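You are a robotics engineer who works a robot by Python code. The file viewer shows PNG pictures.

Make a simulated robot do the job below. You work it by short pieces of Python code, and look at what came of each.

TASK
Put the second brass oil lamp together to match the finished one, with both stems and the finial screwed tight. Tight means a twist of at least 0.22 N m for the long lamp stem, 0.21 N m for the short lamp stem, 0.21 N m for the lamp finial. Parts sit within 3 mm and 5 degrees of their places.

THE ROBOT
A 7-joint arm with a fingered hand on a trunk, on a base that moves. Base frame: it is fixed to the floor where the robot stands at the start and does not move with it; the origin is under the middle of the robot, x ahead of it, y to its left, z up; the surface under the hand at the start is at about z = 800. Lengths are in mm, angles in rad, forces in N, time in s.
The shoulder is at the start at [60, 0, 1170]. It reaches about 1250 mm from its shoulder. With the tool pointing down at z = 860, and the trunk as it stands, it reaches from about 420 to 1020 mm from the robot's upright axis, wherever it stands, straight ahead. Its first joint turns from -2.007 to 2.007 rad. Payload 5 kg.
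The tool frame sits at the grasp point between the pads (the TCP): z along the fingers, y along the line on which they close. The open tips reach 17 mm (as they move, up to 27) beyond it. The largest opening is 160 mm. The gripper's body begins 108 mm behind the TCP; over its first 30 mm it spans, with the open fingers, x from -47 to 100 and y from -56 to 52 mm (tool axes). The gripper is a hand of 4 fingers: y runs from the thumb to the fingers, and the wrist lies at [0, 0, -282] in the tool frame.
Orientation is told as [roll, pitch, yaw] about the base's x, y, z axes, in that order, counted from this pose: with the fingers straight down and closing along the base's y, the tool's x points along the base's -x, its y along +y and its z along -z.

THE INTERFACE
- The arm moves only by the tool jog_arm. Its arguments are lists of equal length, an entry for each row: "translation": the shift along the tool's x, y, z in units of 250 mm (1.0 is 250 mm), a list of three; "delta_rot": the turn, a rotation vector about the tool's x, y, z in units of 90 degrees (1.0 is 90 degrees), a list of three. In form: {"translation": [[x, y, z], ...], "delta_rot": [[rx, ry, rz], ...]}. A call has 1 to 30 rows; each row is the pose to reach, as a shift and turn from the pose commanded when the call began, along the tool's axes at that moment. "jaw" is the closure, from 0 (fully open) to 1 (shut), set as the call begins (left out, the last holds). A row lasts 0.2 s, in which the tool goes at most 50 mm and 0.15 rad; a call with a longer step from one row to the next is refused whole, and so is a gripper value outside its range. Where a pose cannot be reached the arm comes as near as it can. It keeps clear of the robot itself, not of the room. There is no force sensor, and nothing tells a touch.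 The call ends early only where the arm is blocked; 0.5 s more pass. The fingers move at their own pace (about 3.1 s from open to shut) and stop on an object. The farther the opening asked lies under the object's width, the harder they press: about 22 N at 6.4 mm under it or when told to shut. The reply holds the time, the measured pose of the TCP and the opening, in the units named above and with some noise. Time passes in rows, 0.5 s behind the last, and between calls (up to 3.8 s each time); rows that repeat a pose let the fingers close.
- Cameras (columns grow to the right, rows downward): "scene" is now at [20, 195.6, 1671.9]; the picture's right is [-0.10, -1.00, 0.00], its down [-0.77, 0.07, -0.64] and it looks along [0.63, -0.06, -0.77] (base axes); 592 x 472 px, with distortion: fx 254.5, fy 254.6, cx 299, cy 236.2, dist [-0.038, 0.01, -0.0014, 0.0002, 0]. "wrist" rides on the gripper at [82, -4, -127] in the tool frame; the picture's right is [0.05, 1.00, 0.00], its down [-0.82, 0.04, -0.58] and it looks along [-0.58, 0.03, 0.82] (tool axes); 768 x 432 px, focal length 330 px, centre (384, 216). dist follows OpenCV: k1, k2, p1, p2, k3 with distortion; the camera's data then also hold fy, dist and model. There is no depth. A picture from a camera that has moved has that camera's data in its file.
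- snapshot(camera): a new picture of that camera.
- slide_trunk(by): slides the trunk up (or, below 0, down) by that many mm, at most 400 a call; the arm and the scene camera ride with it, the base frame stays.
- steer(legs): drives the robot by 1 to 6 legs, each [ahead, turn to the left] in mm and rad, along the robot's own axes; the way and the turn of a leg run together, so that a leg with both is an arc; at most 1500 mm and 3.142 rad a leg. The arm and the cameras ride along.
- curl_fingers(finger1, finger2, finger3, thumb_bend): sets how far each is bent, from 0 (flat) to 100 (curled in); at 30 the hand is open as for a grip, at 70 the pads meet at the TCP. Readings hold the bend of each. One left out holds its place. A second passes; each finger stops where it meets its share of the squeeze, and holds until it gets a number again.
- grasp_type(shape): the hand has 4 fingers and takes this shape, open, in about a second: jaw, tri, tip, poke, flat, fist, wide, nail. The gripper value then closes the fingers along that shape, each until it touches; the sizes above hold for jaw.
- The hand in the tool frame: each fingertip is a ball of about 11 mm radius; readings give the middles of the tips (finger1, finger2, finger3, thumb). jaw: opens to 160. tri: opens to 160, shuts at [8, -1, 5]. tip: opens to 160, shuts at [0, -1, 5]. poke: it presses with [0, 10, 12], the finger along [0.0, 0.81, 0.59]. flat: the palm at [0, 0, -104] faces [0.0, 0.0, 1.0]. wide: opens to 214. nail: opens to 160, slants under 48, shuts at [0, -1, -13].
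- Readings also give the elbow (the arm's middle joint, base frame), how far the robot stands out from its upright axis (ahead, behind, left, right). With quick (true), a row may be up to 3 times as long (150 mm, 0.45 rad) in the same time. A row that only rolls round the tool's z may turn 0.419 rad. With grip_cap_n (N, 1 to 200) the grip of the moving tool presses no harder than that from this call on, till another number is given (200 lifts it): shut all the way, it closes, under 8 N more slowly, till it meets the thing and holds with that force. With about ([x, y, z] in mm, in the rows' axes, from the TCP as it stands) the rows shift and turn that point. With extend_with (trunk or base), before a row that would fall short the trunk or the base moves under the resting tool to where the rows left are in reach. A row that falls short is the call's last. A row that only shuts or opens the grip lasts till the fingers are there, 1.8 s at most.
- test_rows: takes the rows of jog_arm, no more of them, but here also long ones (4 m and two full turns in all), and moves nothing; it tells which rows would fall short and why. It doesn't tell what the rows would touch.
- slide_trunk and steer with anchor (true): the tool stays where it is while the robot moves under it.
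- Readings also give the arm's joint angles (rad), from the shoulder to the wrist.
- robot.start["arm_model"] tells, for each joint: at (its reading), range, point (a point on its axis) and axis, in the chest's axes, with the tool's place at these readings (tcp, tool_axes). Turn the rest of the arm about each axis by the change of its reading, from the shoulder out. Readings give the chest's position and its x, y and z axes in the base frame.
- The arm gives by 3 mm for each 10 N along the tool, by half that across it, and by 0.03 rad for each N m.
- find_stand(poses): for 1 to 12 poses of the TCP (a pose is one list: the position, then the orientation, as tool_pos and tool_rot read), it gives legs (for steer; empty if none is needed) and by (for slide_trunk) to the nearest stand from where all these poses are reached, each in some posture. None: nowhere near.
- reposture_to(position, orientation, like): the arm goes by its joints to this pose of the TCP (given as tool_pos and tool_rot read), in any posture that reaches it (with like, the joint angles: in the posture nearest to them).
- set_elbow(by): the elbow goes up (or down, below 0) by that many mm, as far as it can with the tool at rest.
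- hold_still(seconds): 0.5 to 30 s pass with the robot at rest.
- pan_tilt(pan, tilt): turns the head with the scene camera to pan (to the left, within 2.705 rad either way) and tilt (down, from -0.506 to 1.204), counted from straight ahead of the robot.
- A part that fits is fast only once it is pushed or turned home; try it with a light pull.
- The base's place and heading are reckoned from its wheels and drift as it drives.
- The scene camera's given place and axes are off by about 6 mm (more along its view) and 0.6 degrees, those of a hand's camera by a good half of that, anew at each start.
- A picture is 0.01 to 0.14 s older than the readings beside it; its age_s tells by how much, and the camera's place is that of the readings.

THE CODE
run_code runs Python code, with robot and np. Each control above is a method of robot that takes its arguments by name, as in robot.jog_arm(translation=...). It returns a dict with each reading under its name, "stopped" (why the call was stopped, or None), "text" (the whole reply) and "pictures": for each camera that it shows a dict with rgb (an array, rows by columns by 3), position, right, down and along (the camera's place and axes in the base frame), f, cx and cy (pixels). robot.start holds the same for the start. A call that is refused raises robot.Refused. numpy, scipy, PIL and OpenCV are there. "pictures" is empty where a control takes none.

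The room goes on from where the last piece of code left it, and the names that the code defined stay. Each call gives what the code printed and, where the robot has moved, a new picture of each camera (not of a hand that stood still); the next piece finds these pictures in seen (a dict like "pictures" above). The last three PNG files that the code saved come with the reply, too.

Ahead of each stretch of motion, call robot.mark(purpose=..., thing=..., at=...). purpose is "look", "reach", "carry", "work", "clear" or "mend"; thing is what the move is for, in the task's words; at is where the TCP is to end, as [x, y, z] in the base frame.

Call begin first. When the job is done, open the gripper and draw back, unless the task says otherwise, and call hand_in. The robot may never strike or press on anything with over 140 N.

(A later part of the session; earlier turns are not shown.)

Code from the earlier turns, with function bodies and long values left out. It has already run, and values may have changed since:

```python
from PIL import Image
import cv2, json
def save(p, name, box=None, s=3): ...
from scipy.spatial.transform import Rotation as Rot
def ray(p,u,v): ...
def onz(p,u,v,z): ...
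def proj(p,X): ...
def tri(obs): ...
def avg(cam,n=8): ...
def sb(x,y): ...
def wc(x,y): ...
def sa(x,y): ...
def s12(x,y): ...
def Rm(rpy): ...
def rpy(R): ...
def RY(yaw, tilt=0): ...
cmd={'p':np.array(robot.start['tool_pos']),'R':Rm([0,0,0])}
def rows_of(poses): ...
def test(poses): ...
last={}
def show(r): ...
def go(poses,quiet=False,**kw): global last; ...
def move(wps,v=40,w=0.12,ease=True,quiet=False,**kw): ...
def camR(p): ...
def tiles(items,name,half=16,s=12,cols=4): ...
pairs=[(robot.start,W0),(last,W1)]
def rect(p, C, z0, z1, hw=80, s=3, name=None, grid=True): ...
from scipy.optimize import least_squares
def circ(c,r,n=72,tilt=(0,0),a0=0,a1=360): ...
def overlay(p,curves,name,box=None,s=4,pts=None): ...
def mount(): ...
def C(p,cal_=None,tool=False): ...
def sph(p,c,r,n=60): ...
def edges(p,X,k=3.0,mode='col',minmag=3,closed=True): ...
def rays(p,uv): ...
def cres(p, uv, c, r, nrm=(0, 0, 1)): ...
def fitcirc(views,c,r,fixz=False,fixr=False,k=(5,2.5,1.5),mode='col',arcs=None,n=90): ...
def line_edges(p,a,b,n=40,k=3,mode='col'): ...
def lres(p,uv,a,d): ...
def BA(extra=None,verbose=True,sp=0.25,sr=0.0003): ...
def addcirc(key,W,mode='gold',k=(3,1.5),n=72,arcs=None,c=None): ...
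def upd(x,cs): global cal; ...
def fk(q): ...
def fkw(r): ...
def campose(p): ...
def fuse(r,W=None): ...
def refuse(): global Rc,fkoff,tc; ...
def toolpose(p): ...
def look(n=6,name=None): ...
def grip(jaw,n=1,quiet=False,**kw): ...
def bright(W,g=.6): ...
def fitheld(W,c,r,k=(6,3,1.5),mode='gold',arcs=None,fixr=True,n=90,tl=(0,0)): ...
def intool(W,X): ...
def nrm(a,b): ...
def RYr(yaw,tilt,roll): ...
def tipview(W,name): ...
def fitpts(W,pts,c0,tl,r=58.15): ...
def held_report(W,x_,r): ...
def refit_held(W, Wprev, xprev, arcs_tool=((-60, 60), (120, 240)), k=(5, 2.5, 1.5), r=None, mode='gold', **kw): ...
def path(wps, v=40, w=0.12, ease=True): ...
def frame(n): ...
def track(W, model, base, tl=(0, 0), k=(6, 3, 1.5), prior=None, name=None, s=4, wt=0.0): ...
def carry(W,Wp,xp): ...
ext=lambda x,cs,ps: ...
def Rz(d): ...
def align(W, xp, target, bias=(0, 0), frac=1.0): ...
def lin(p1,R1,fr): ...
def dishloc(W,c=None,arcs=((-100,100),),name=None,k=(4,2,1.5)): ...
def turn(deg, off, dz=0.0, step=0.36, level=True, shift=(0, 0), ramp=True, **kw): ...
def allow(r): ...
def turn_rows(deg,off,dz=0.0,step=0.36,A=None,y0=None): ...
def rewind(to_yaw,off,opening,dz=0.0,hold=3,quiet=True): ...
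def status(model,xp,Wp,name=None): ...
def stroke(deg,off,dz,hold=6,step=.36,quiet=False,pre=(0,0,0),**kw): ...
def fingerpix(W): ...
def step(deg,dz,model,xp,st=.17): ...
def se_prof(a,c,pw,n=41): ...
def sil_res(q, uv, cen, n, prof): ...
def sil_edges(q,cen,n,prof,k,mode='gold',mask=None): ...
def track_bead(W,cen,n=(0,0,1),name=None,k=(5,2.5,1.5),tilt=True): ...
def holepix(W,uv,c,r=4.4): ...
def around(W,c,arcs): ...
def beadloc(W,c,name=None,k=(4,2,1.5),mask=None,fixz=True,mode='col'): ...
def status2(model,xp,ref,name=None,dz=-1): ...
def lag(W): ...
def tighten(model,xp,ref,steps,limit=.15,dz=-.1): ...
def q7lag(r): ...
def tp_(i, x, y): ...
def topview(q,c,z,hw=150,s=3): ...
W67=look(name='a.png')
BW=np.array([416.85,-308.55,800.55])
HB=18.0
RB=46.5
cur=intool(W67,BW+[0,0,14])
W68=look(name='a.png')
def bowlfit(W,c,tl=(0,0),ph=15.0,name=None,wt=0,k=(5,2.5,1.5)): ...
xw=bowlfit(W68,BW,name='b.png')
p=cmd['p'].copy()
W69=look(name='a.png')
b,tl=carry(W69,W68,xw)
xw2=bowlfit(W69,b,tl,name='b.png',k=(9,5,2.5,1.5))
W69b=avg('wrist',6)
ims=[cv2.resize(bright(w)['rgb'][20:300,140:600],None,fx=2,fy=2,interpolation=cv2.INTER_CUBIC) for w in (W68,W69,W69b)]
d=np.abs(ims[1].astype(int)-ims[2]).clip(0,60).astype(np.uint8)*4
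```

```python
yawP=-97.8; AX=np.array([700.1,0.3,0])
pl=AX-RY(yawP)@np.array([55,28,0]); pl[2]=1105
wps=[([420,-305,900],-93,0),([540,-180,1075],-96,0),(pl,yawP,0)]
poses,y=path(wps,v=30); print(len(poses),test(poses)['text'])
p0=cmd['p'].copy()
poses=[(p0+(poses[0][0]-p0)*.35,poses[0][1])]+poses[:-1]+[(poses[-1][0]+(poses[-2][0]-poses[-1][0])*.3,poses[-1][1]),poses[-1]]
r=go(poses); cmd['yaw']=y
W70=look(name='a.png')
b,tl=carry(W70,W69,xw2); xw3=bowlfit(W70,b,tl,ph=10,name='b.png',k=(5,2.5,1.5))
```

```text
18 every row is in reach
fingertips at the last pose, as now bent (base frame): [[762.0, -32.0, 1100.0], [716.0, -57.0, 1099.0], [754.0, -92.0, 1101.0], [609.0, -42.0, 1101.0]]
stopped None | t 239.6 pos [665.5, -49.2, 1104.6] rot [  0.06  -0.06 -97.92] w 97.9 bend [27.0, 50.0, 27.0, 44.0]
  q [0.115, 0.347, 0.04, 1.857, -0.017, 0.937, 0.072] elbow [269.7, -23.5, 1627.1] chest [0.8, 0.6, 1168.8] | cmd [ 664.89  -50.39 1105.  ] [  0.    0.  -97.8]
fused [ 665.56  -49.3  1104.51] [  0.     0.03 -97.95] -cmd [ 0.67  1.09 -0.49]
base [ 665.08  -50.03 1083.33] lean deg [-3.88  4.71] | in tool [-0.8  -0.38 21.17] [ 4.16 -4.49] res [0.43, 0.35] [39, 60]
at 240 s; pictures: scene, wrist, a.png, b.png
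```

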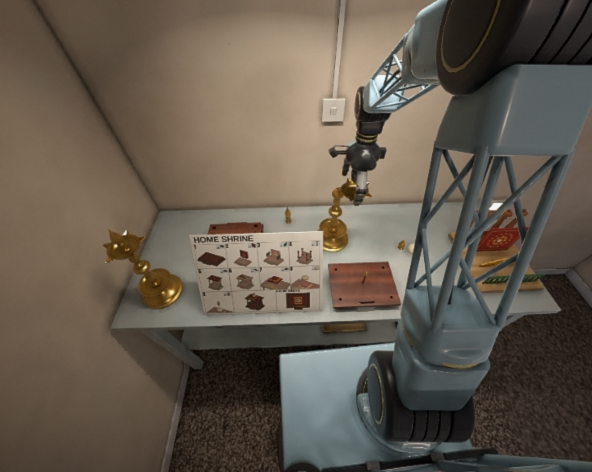

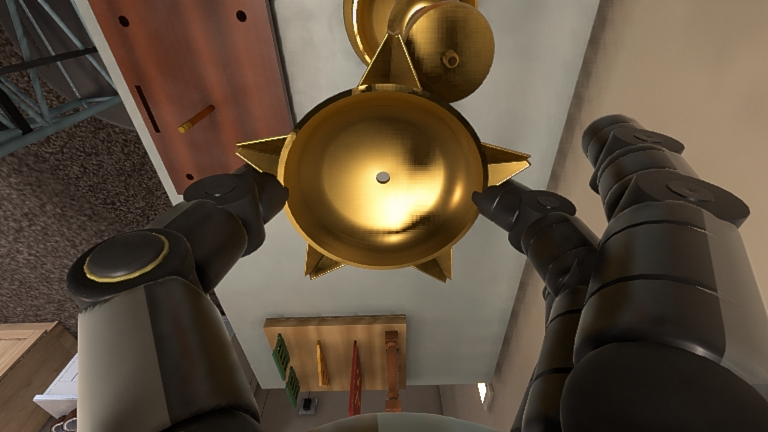

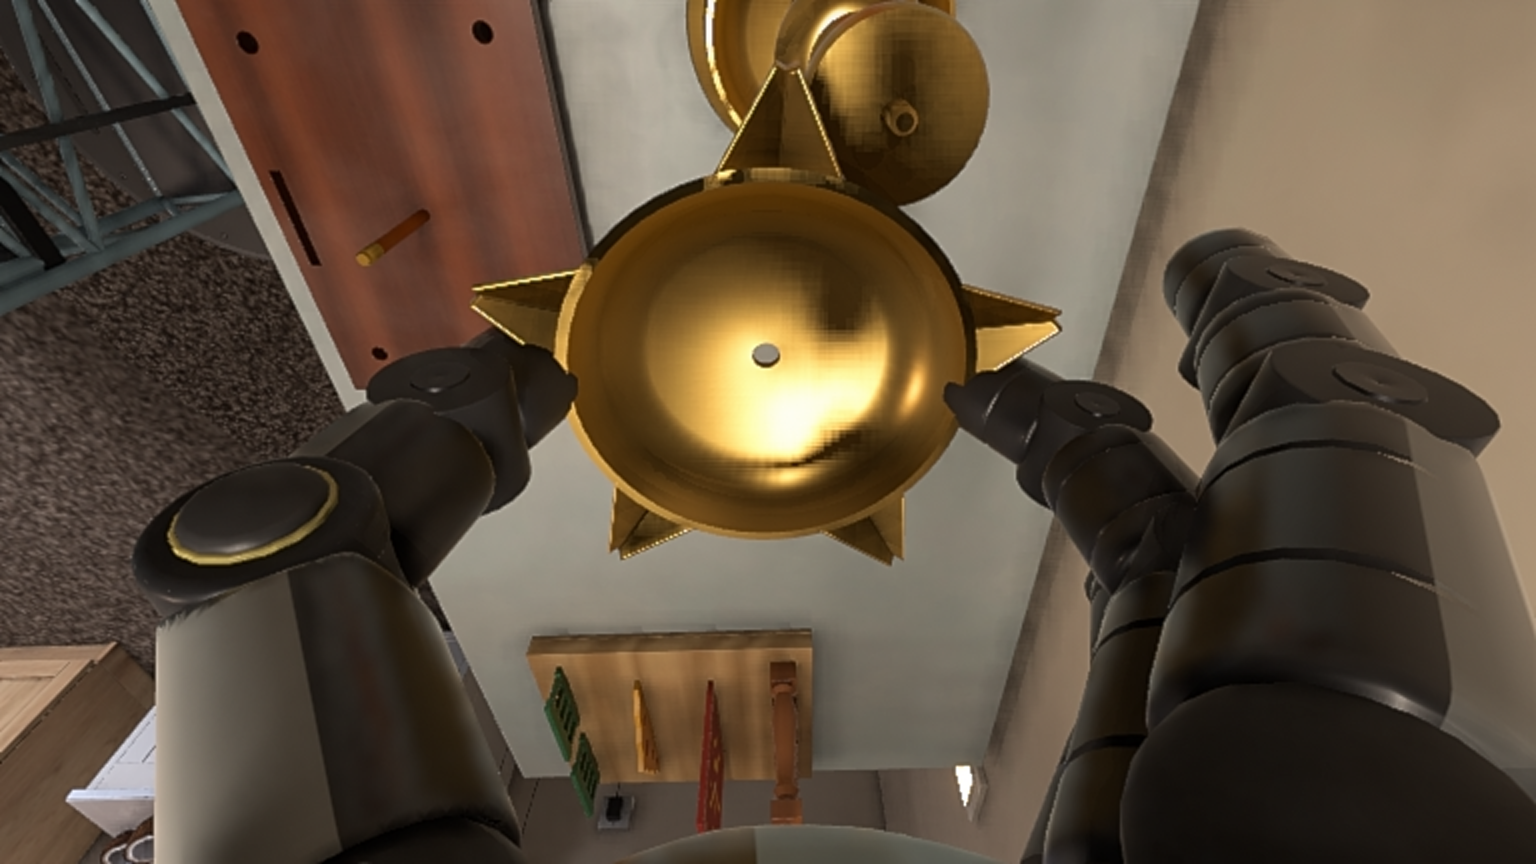

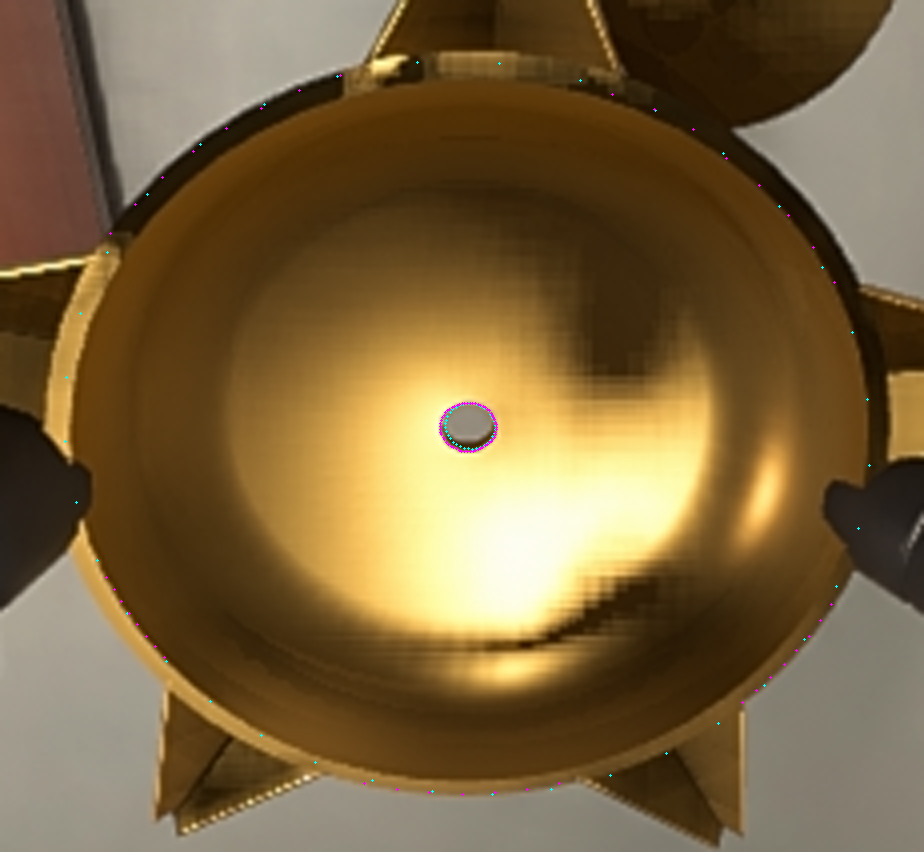

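```python
t67=[(391.5,31),(508,140.3),(440.3,248),(317,244),(259,127.5)]
t70=[(394.5,33),(529.5,160.5),(448.5,281),(308,277.5),(236.5,148.5)]
tiles([(bright(W67),u) for u in t67]+[(bright(W67),(382.5,155.3))]+[(bright(W70),u) for u in t70]+[(bright(W70),(382.5,177))]+[(bright(W69),u) for u in t70]+[(bright(W70),(450,60))],'a.png',half=10,s=15,cols=6)
```

```text
at 240 s; pictures: a.png
```

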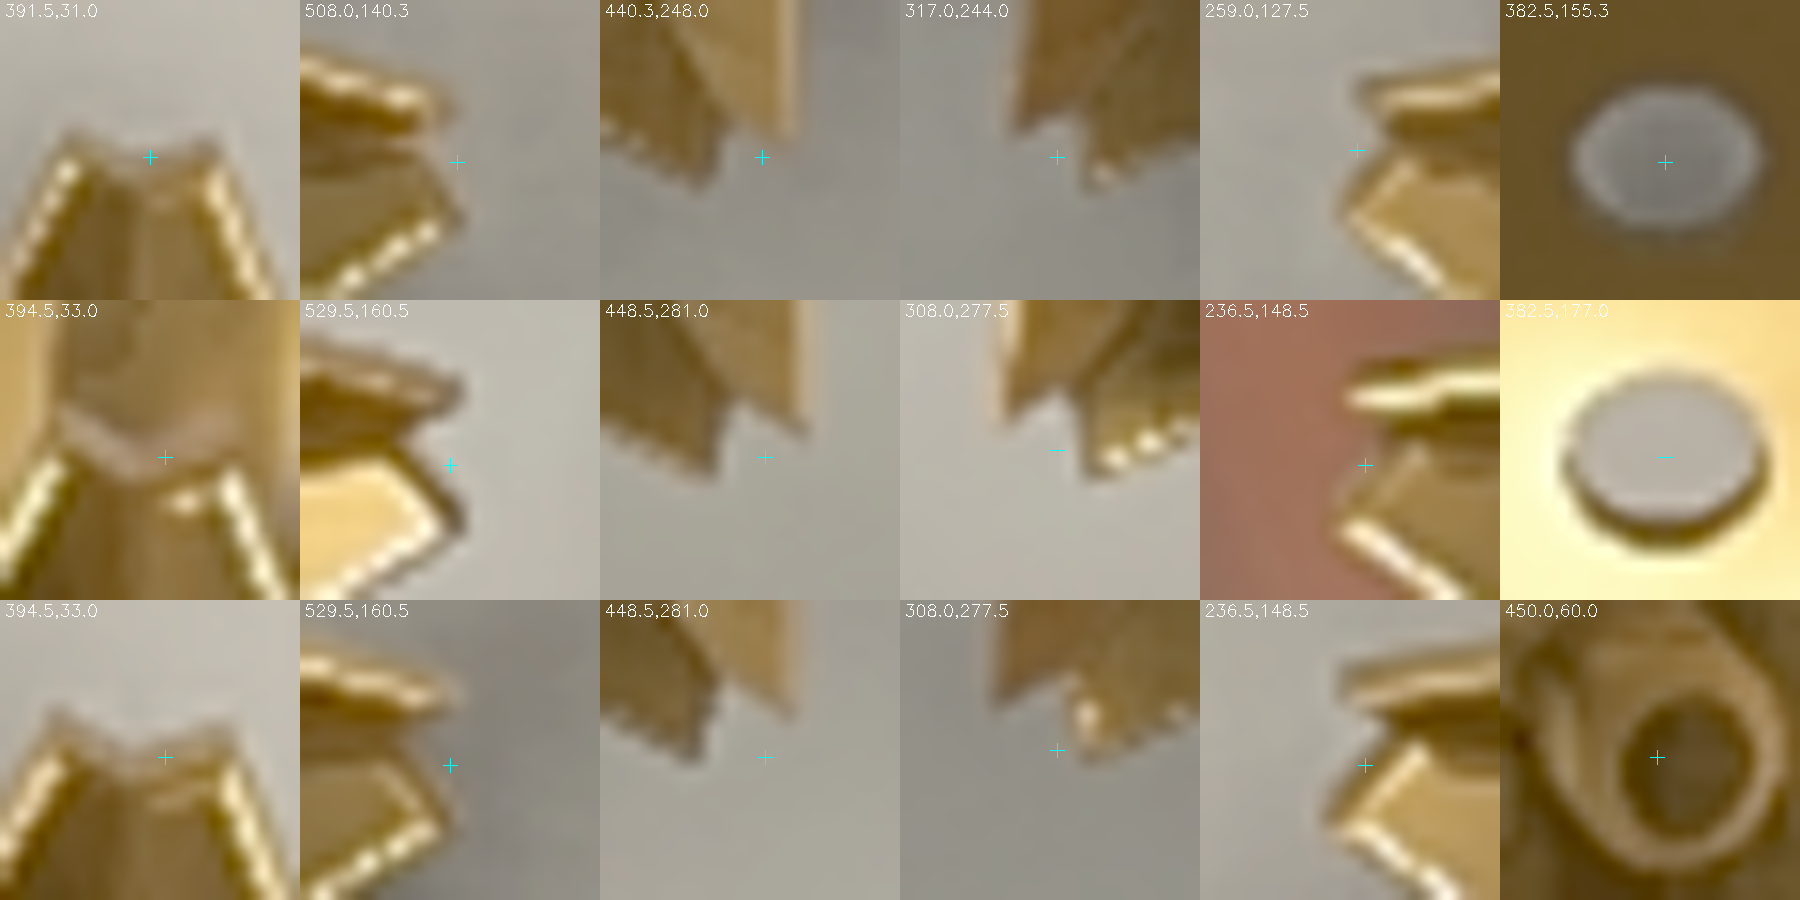

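```python
def cpts(base,cross,cs): return [(b[0]+(c[0]-x[0])/15,b[1]+(c[1]-x[1])/15) for b,x,cc in zip(base,cross,cs) for c in cc]
c67=cpts(t67,[(150,157),(457,162),(762,157),(1057,157),(1357,150)],[[(72,130),(215,138)],[(452,105),(463,218)],[(793,145),(705,192)],[(1088,197),(1015,140)],[(1338,212),(1355,85)]])
c70=cpts(t70,[(165,457),(450,465),(765,457),(1057,450),(1365,465)],[[(58,405),(230,415)],[(465,385),(467,527)],[(808,440),(712,485)],[(1090,487),(1005,435)],[(1335,520),(1348,380)]])
def bmodel(rt,ht,da=1.9):
    a=np.radians([72*(1-k)+s*da for k in range(5) for s in (1,-1)]); return np.r_[np.stack([rt*np.cos(a),rt*np.sin(a),0*a+ht],1),[[0,0,2.0]]]
def bpose(y,M): return y[:3]+(Rot.from_rotvec([y[3],y[4],0])*Rot.from_rotvec([0,0,y[5]])).apply(M)
q=C(W67); uv=np.array(c67+[(382.6,155.9)])
s=least_squares(lambda y:(proj(q,bpose(np.array([y[0],y[1],800.55,0,0,y[2]]),bmodel(*y[3:6])))-uv).ravel(),[416.8,-308.6,.26,64,20,1.9]); print(s.x,np.abs(s.fun).mean()); MB=bmodel(*s.x[3:6])
s=least_squares(lambda y:(proj(q,bpose(y,MB))-uv).ravel(),[416.8,-308.6,800.55,0,0,.26]); print('67 free',s.x[:3],np.degrees(s.x[3:]),np.abs(s.fun).mean())
q=C(W70); uv=np.array(c70+[(382.7,176.9)])
s=least_squares(lambda y:(proj(q,bpose(y,MB))-uv).ravel(),[665,-47,1088,0,0,.17]); xw3=s.x; print('70',s.x[:3],np.degrees(s.x[3:]),np.abs(s.fun).mean(),'tool',intool(W70,s.x[:3]),'lean',np.degrees(nrm(*s.x[3:5])[:2]))
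for z in (1077.3,1078.3,1079.3): T=onz(q,451.9,60.7,z); print(z,T,intool(W70,T))
x_,E,m=fitcirc([q],[700,0.3,1067.1],20.78,fixz=False,fixr=True,n=120,k=(4,2,1.5),arcs=[[(-80,75)]]); print('collar',x_,m)
x_,E,m=fitcirc([q],[700,0.3,1067.1],20.78,fixz=True,n=120,k=(4,2,1.5),arcs=[[(-80,75)]]); print('collar',x_,m)
overlay(bright(q),[circ(x_[:3],x_[3],60)],'b.png',s=7,pts=E[0])
```

```text
[ 416.9  -308.92    0.26   64.54   19.78    1.81] 0.31953624988901663
67 free [ 416.89 -309.08  800.38] [-0.36  0.05 14.96] 0.2860218497569706
70 [ 664.94  -47.23 1087.75] [-1.43  0.96  9.87] 0.3278602456085604 tool [ 1.96 -0.9  16.76] lean [0.96 1.43]
1077.3 [ 699.62    0.28 1077.3 ] [53.81 26.87 27.23]
1078.3 [ 699.44    0.48 1078.3 ] [53.98 26.67 26.23]
1079.3 [ 699.26    0.67 1079.3 ] [54.15 26.46 25.23]
collar [ 698.34    1.19 1071.84   20.78] 0.11075530245733292
collar [ 699.12    0.32 1067.1    21.39] 0.11098123209829197
at 240 s; pictures: b.png
```

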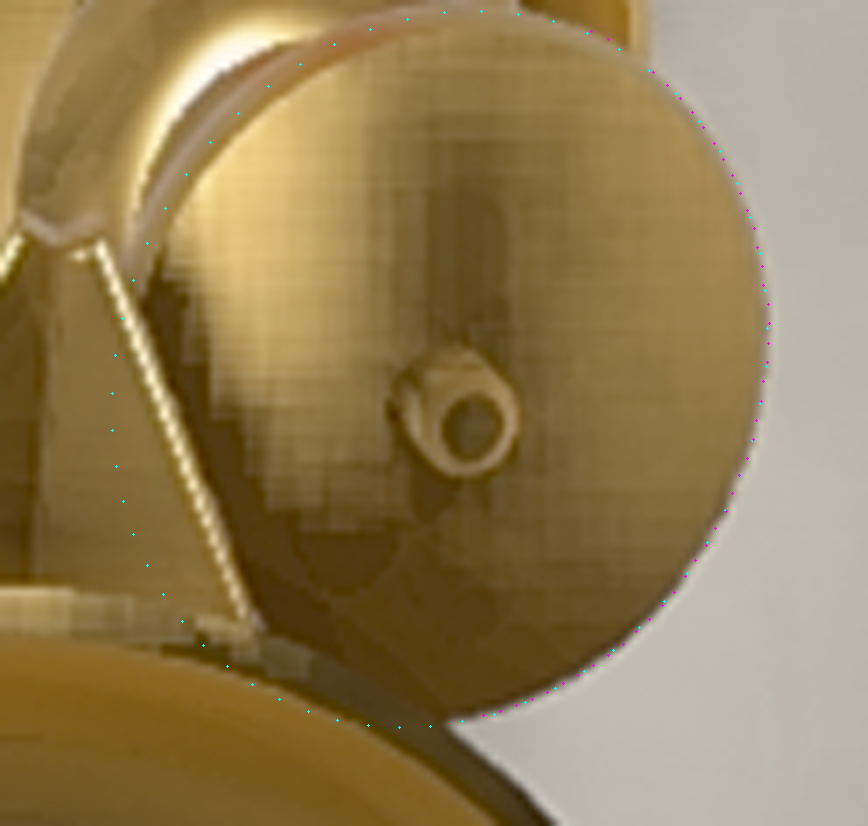

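```python
p1,R1=align(W70,xw3[:5],[699.5,0.4,1081.3],frac=.8); print(p1,np.degrees(rpy(R1)))
poses=lin(p1,R1,[.15,.5,.85,1]); poses[1]=(poses[1][0]+[0,0,1.5],poses[1][1]); poses[2]=(poses[2][0]+[0,0,1.5],poses[2][1])
r=go(poses)
W71=look(name='a.png')
save(W71,'b.png',box=(362,157,404,197),s=20)
q=C(W71); print('pred tip px',proj(q,[699.5,0.4,1078.3]))
```

```text
[ 699.23   -3.1  1098.51] [  0.6    1.24 -97.79]
stopped None | t 240.9 pos [698.4, -2.6, 1098.7] rot [  0.63   1.15 -97.92] w 97.9 bend [27.0, 50.0, 27.0, 44.0]
  q [0.059, 0.403, 0.061, 1.789, -0.007, 0.937, 0.138] elbow [295.9, -8.5, 1614.9] chest [0.5, 0.6, 1168.8] | cmd [ 699.23   -3.1  1098.51] [  0.6    1.24 -97.79]
fused [ 698.88   -2.04 1097.62] [  0.57   1.14 -97.84] -cmd [-0.35  1.06 -0.89]
pred tip px [[384.55 172.5 ]]
at 241 s; pictures: scene, wrist, a.png, b.png
```

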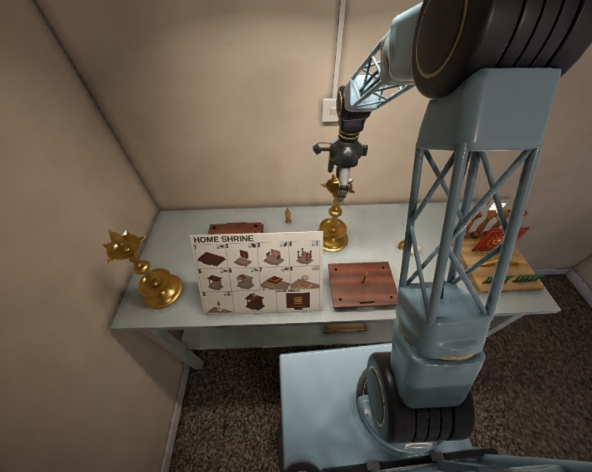

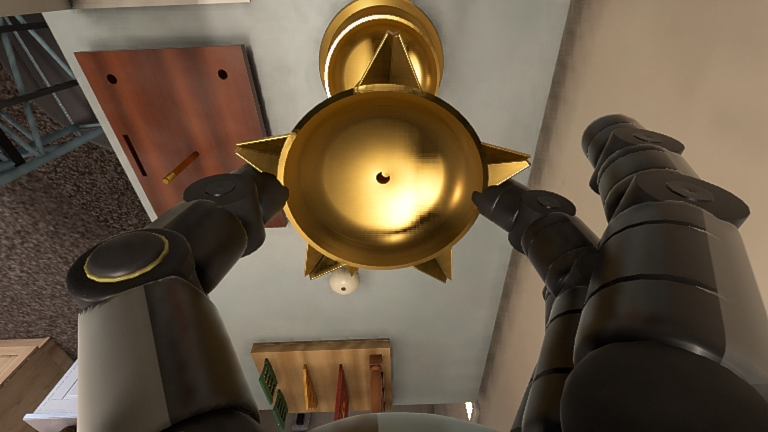

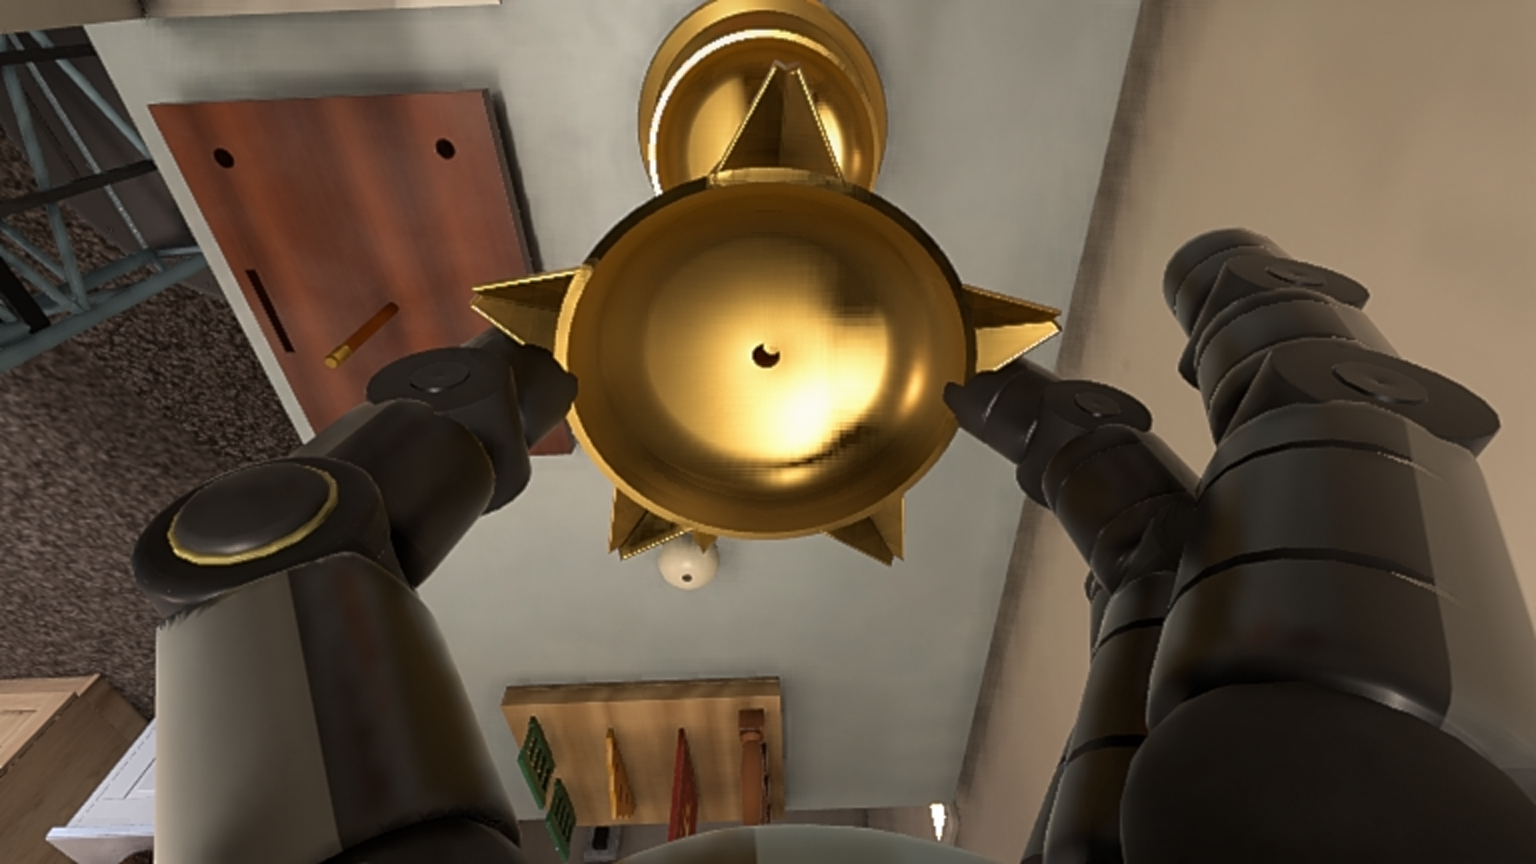

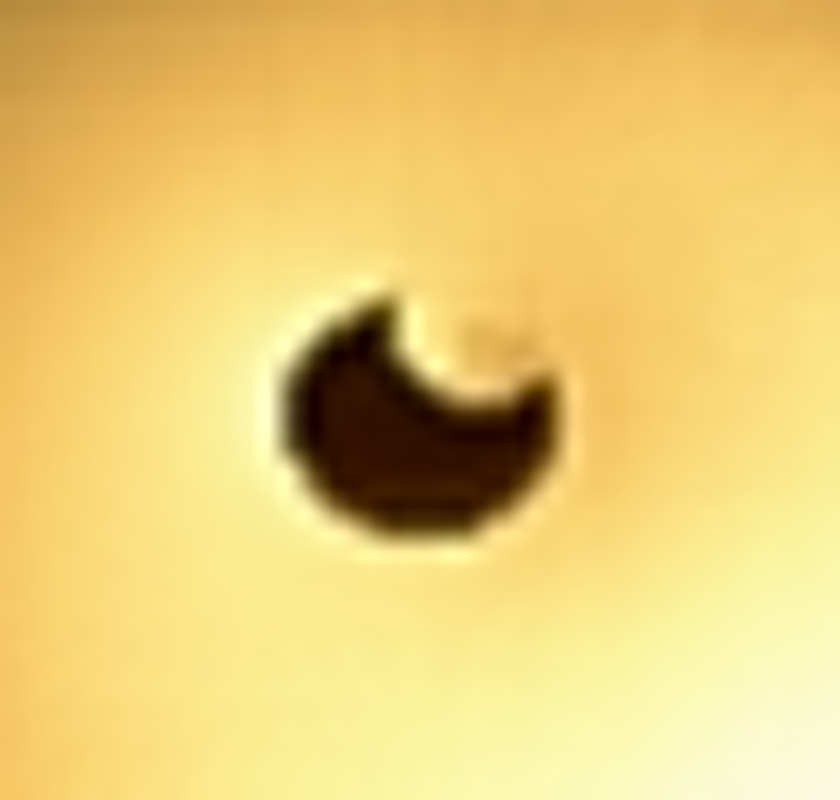

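```python
q=C(W71); T=onz(q,385.4,173.1,1078.3); b,tl=carry(W71,W70,xw3); H=onz(q,382.5,177.1,b[2]+2); print(T,H,b)
d=np.r_[(T-H)[:2],0]; p=cmd['p']+d
r=go([(p+[0,0,-z],cmd['R']) for z in (0,1.5,3.5,6,8)])
W72=look(name='a.png'); save(W72,'b.png',box=(352,147,414,207),s=14)
```

```text
[ 699.9     0.02 1078.3 ] [ 698.39    0.3  1082.9 ] [ 698.47    0.33 1080.9 ]
stopped None | t 242.3 pos [701.4, -2.3, 1090.8] rot [  0.63   1.26 -97.92] w 97.9 bend [27.0, 50.0, 27.0, 44.0]
  q [0.059, 0.414, 0.061, 1.791, -0.007, 0.925, 0.138] elbow [300.9, -12.8, 1610.5] chest [0.7, 0.6, 1168.8] | cmd [ 700.73   -3.38 1090.51] [  0.6    1.24 -97.79]
fused [ 700.85   -1.81 1089.8 ] [  0.59   1.19 -97.89] -cmd [ 0.12  1.56 -0.71]
at 242 s; pictures: scene, wrist, a.png, b.png
```

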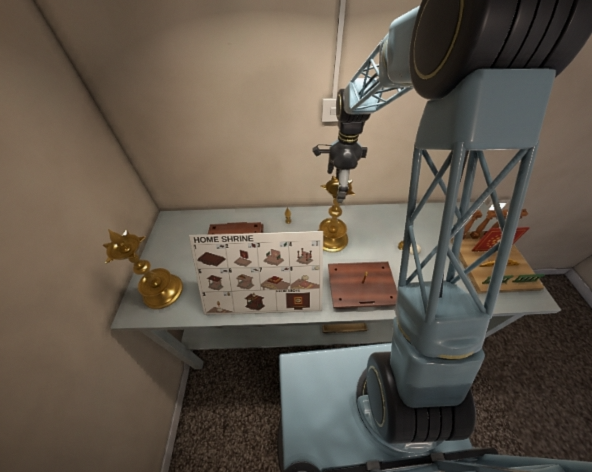

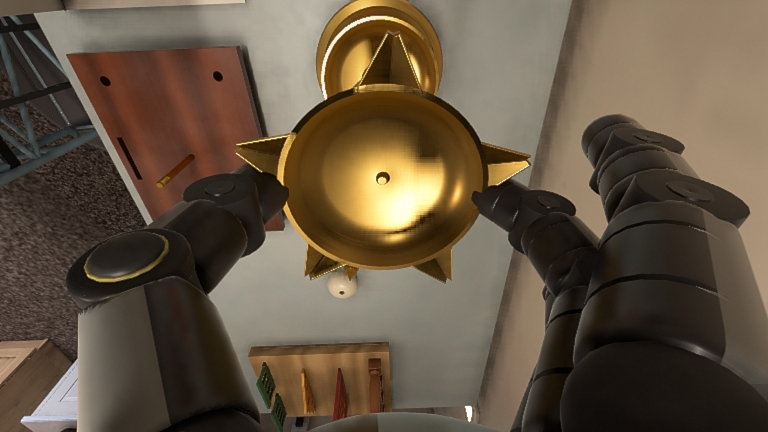

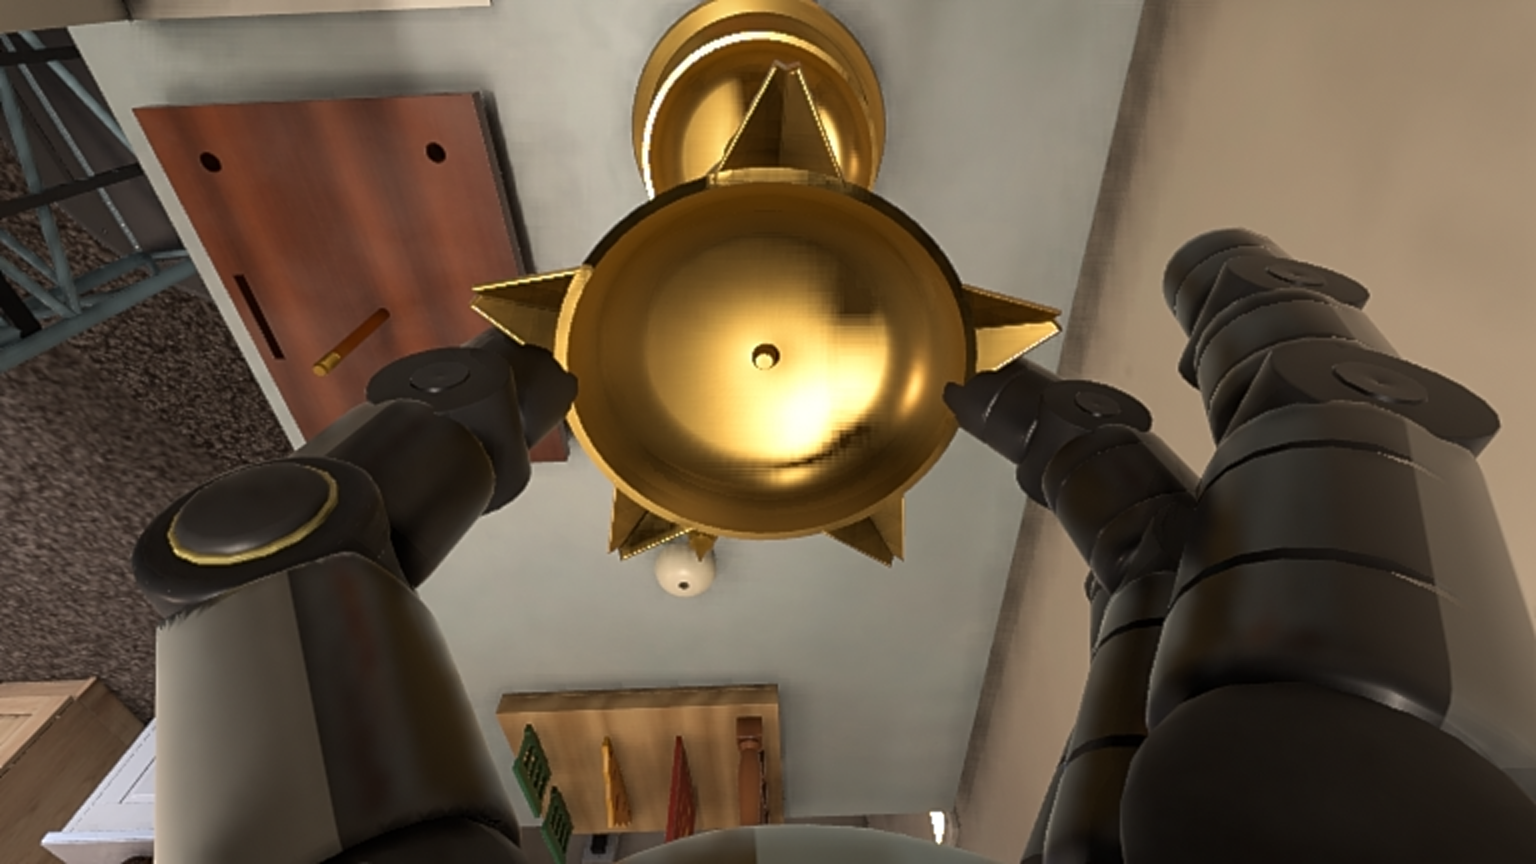

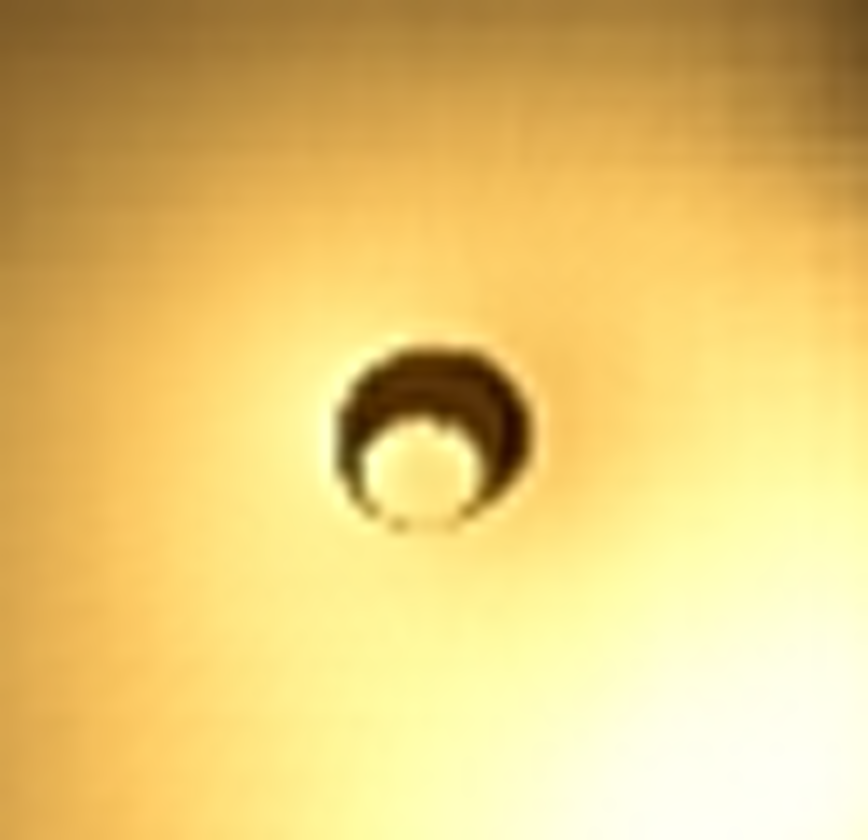

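```python
p=cmd['p']+[-0.25,0,0]
r=go([(p+[0,0,-z],cmd['R']) for z in (2.5,5,6.4)])
W73=look(name='a.png'); save(W73,'b.png',box=(352,147,414,207),s=14)
F0=np.array([823.1,181.8,845.]); fc=[]
for i,(r_,Wv) in enumerate(pairs):
    if 'P' not in Wv: continue
    q=C(Wv)
    if (F0-q['position'])@q['along']<50: continue
    uv=proj(q,F0)[0]
    if 0<uv[0]<768 and 0<uv[1]<432: fc.append((i,q,uv,np.linalg.norm(F0-q['position'])))
print([(i,np.round(uv),round(d),q['position'].round()) for i,q,uv,d in fc])
Image.fromarray(np.hstack([rect(bright(q),F0[:2],780,905,30,4) for i,q,uv,d in fc][:8])).save('c.png')
```

```text
stopped None | t 243.1 pos [700.8, -1.8, 1083.5] rot [  0.63   1.26 -97.92] w 97.6 bend [27.0, 50.0, 27.0, 44.0]
  q [0.059, 0.419, 0.061, 1.798, -0.007, 0.911, 0.138] elbow [300.9, -12.8, 1610.3] chest [0.6, 0.6, 1168.8] | cmd [ 700.48   -3.38 1084.11] [  0.6    1.24 -97.79]
fused [ 700.49   -1.56 1083.58] [  0.66   1.22 -97.87] -cmd [ 0.01  1.81 -0.53]
[(0, array([597., 230.]), 573, array([ 544., -144., 1224.])), (1, array([441., 250.]), 452, array([ 640.,  -60., 1179.])), (20, array([572., 175.]), 363, array([ 624.,   -8., 1083.])), (21, array([582., 264.]), 340, array([ 589.,   -6., 1004.])), (22, array([594., 281.]), 330, array([591.,  -7., 985.])), (23, array([765., 203.]), 255, array([742., -16., 983.])), (24, array([764., 203.]), 250, array([743., -12., 981.])), (25, array([765., 204.]), 250, array([743., -13., 981.])), (26, array([288., 296.]), 360, array([ 731.,  -80., 1074.])), (27, array([254., 305.]), 361, array([ 696.,  -81., 1059.])), (28, array([253., 310.]), 358, array([ 697.,  -81., 1052.])), (29, array([253., 312.]), 356, array([ 698.,  -81., 1050.])), (31, array([320., 333.]), 361, array([ 674.,  -77., 1049.])), (32, array([204., 295.]), 348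, array([ 716.,  -80., 1047.])), (33, array([319., 336.]), 359, array([ 675.,  -76., 1046.])), (34, array([319., 337.]), 361, array([ 673.,  -77., 1046.])), (37, array([141., 258.]), 333, array([ 736.,  -71., 1043.])), (38, array([186., 289.]), 341, array([ 721.,  -77., 1042.])), (39, array([188., 292.]), 341, array([ 721.,  -77., 1042.])), (48, array([271., 218.]), 429, array([ 744.,  -80., 1176.])), (49, array([248., 218.]), 429, array([ 719.,  -80., 1168.])), (50, array([247., 221.]), 423, array([ 720.,  -79., 1162.])), (51, array([329., 257.]), 433, array([ 679.,  -78., 1161.])), (52, array([305., 251.]), 429, array([ 691.,  -79., 1158.])), (53, array([305., 251.]), 429, array([ 689.,  -80., 1157.])), (59, array([118.,  11.]), 375, array([ 778.,  -22., 1156.])), (60, array([167., 145.]), 398, array([ 756.,  -58., 1156.])), (61, array([245., 224.]), 419, array([ 719.,  -79., 1155.])), (66, array([147., 104.]), 390, array([ 766.,  -47., 1156.])), (67, array([167., 142.]), 397, array([ 756.,  -56., 1156.])), (68, array([191., 175.]), 405, array([ 745.,  -66., 1155.])), (69, array([217., 202.]), 411, array([ 732.,  -73., 1154.])), (70, array([244., 223.]), 417, array([ 719.,  -77., 1155.])), (71, array([245., 224.]), 416, array([ 718.,  -76., 1154.]))]
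at 243 s; pictures: scene, wrist, a.png, b.png, c.png
```

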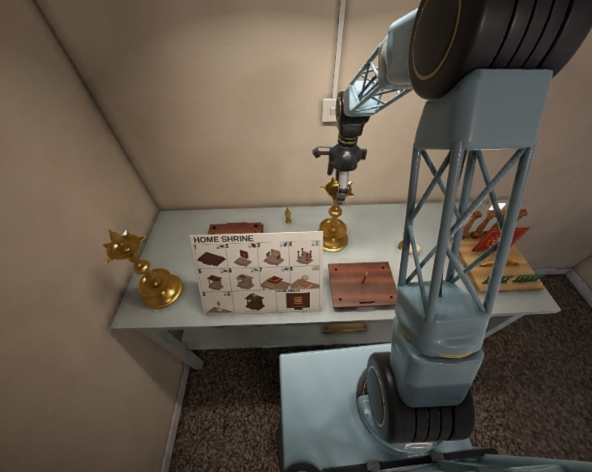

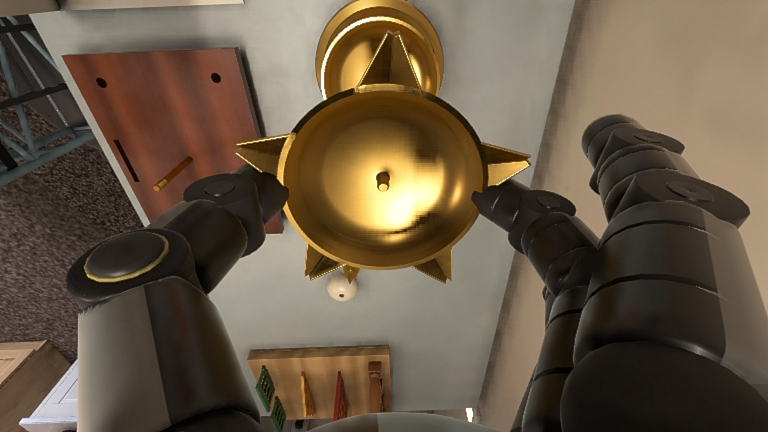

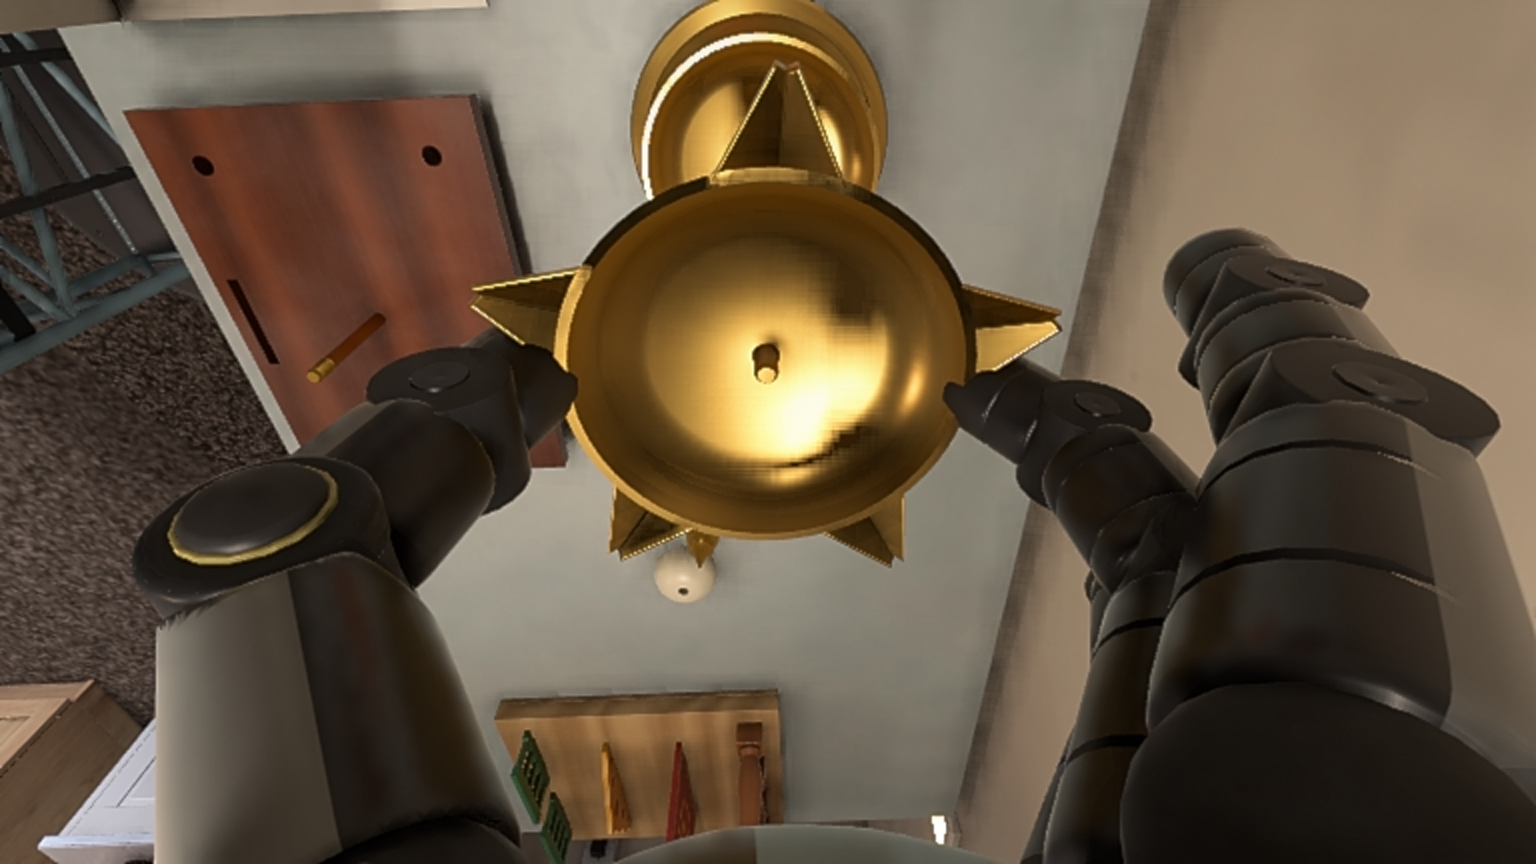

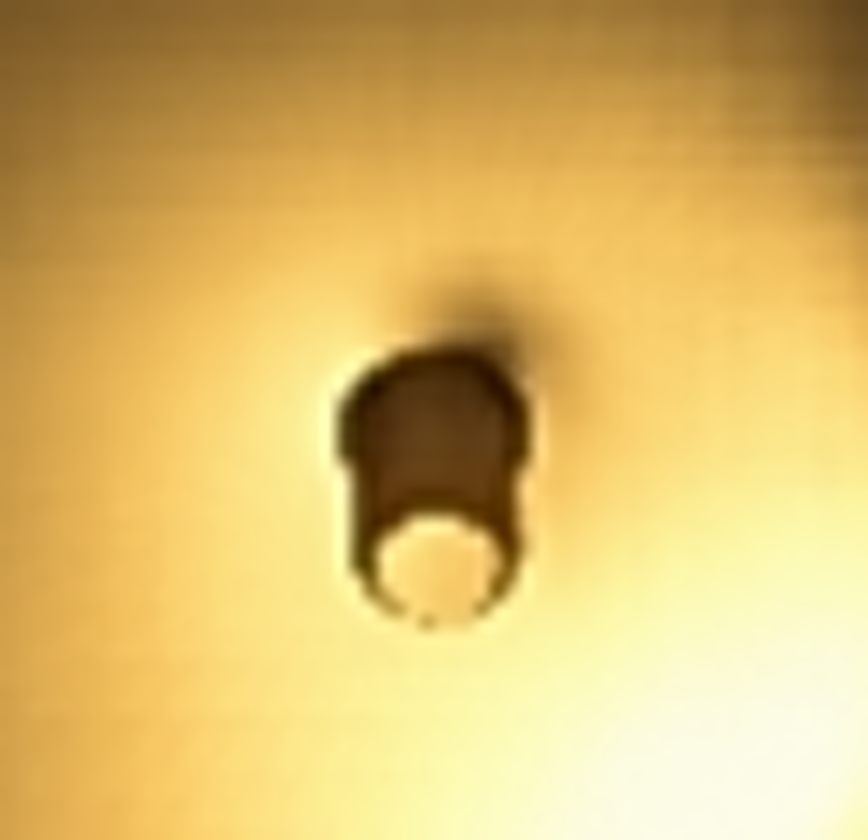

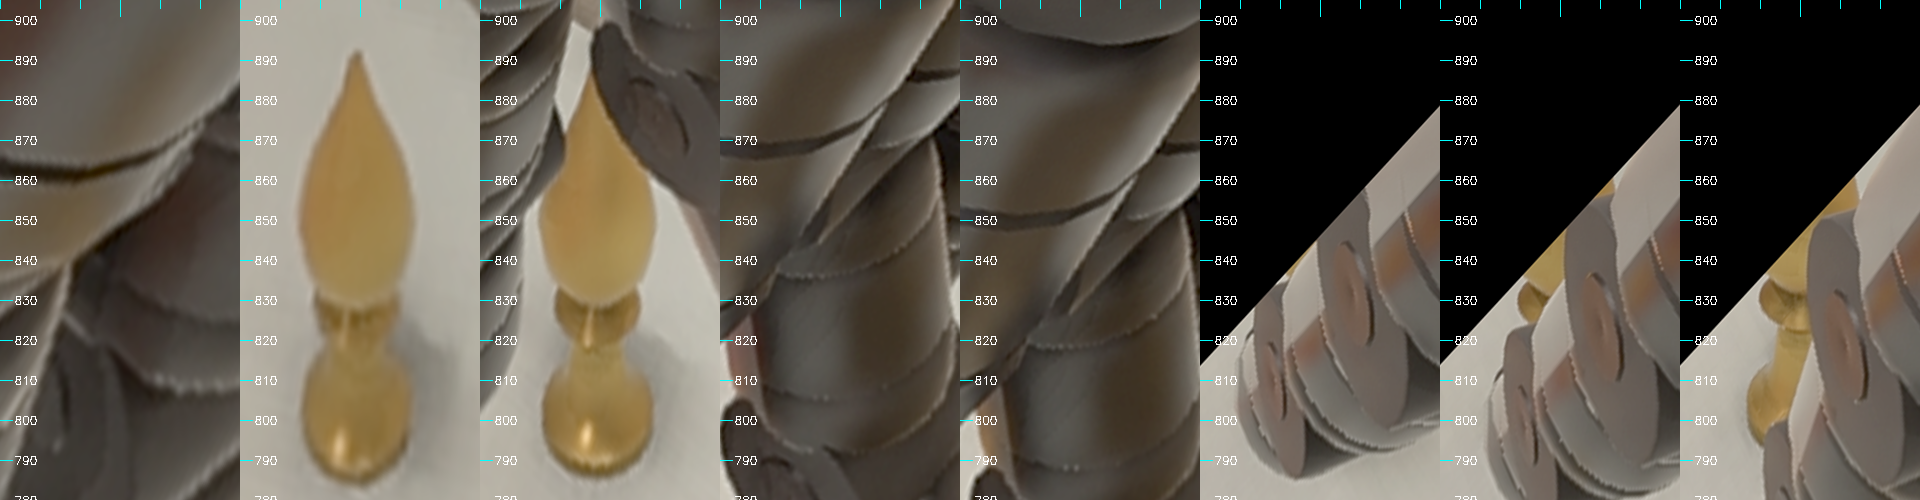

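```python
FV={i:q for i,q,uv,d in fc}
sel=[26,31,33,34,51,52,60,66]
Image.fromarray(np.hstack([rect(bright(FV[i]),F0[:2],780,905,24,5) for i in sel])).save('a.png')
save(FV[1],'b.png',None,2)
print(last['text'])
```

```text
clock: 243.1
tool_pos: [700.8, -1.8, 1083.5]
tool_rot: [0.011, 0.022, -1.709]
gripper_width: 97.6
shape: tip
bend: [27.0, 50.0, 27.0, 44.0]
fingertips: [[29.8, 94.2, 4.0], [-0.2, 50.0, 5.3], [-30.0, 95.4, 3.5], [-0.2, -55.4, 3.5]]
joint angles: [0.059, 0.419, 0.061, 1.798, -0.007, 0.911, 0.138]
elbow: [300.9, -12.8, 1610.3]
joints allow a turn about the tool's z of: [3.665, -4.014]
trunk travel left (down, up): [-525.0, 465.0]
robot x, y, heading: [1.8, 0.3, 0.002]
stands out: [812.0, 310.0, 350.0, 350.0]
chest position: [0.6, 0.6, 1168.8]
chest axes: [[1.0, 0.0, -0.0002], [0.0, 1.0, -0.0001], [0.0002, 0.0001, 1.0]]
head pan, tilt: [-0.096, 0.88]
at 243 s; pictures: a.png, b.png
```

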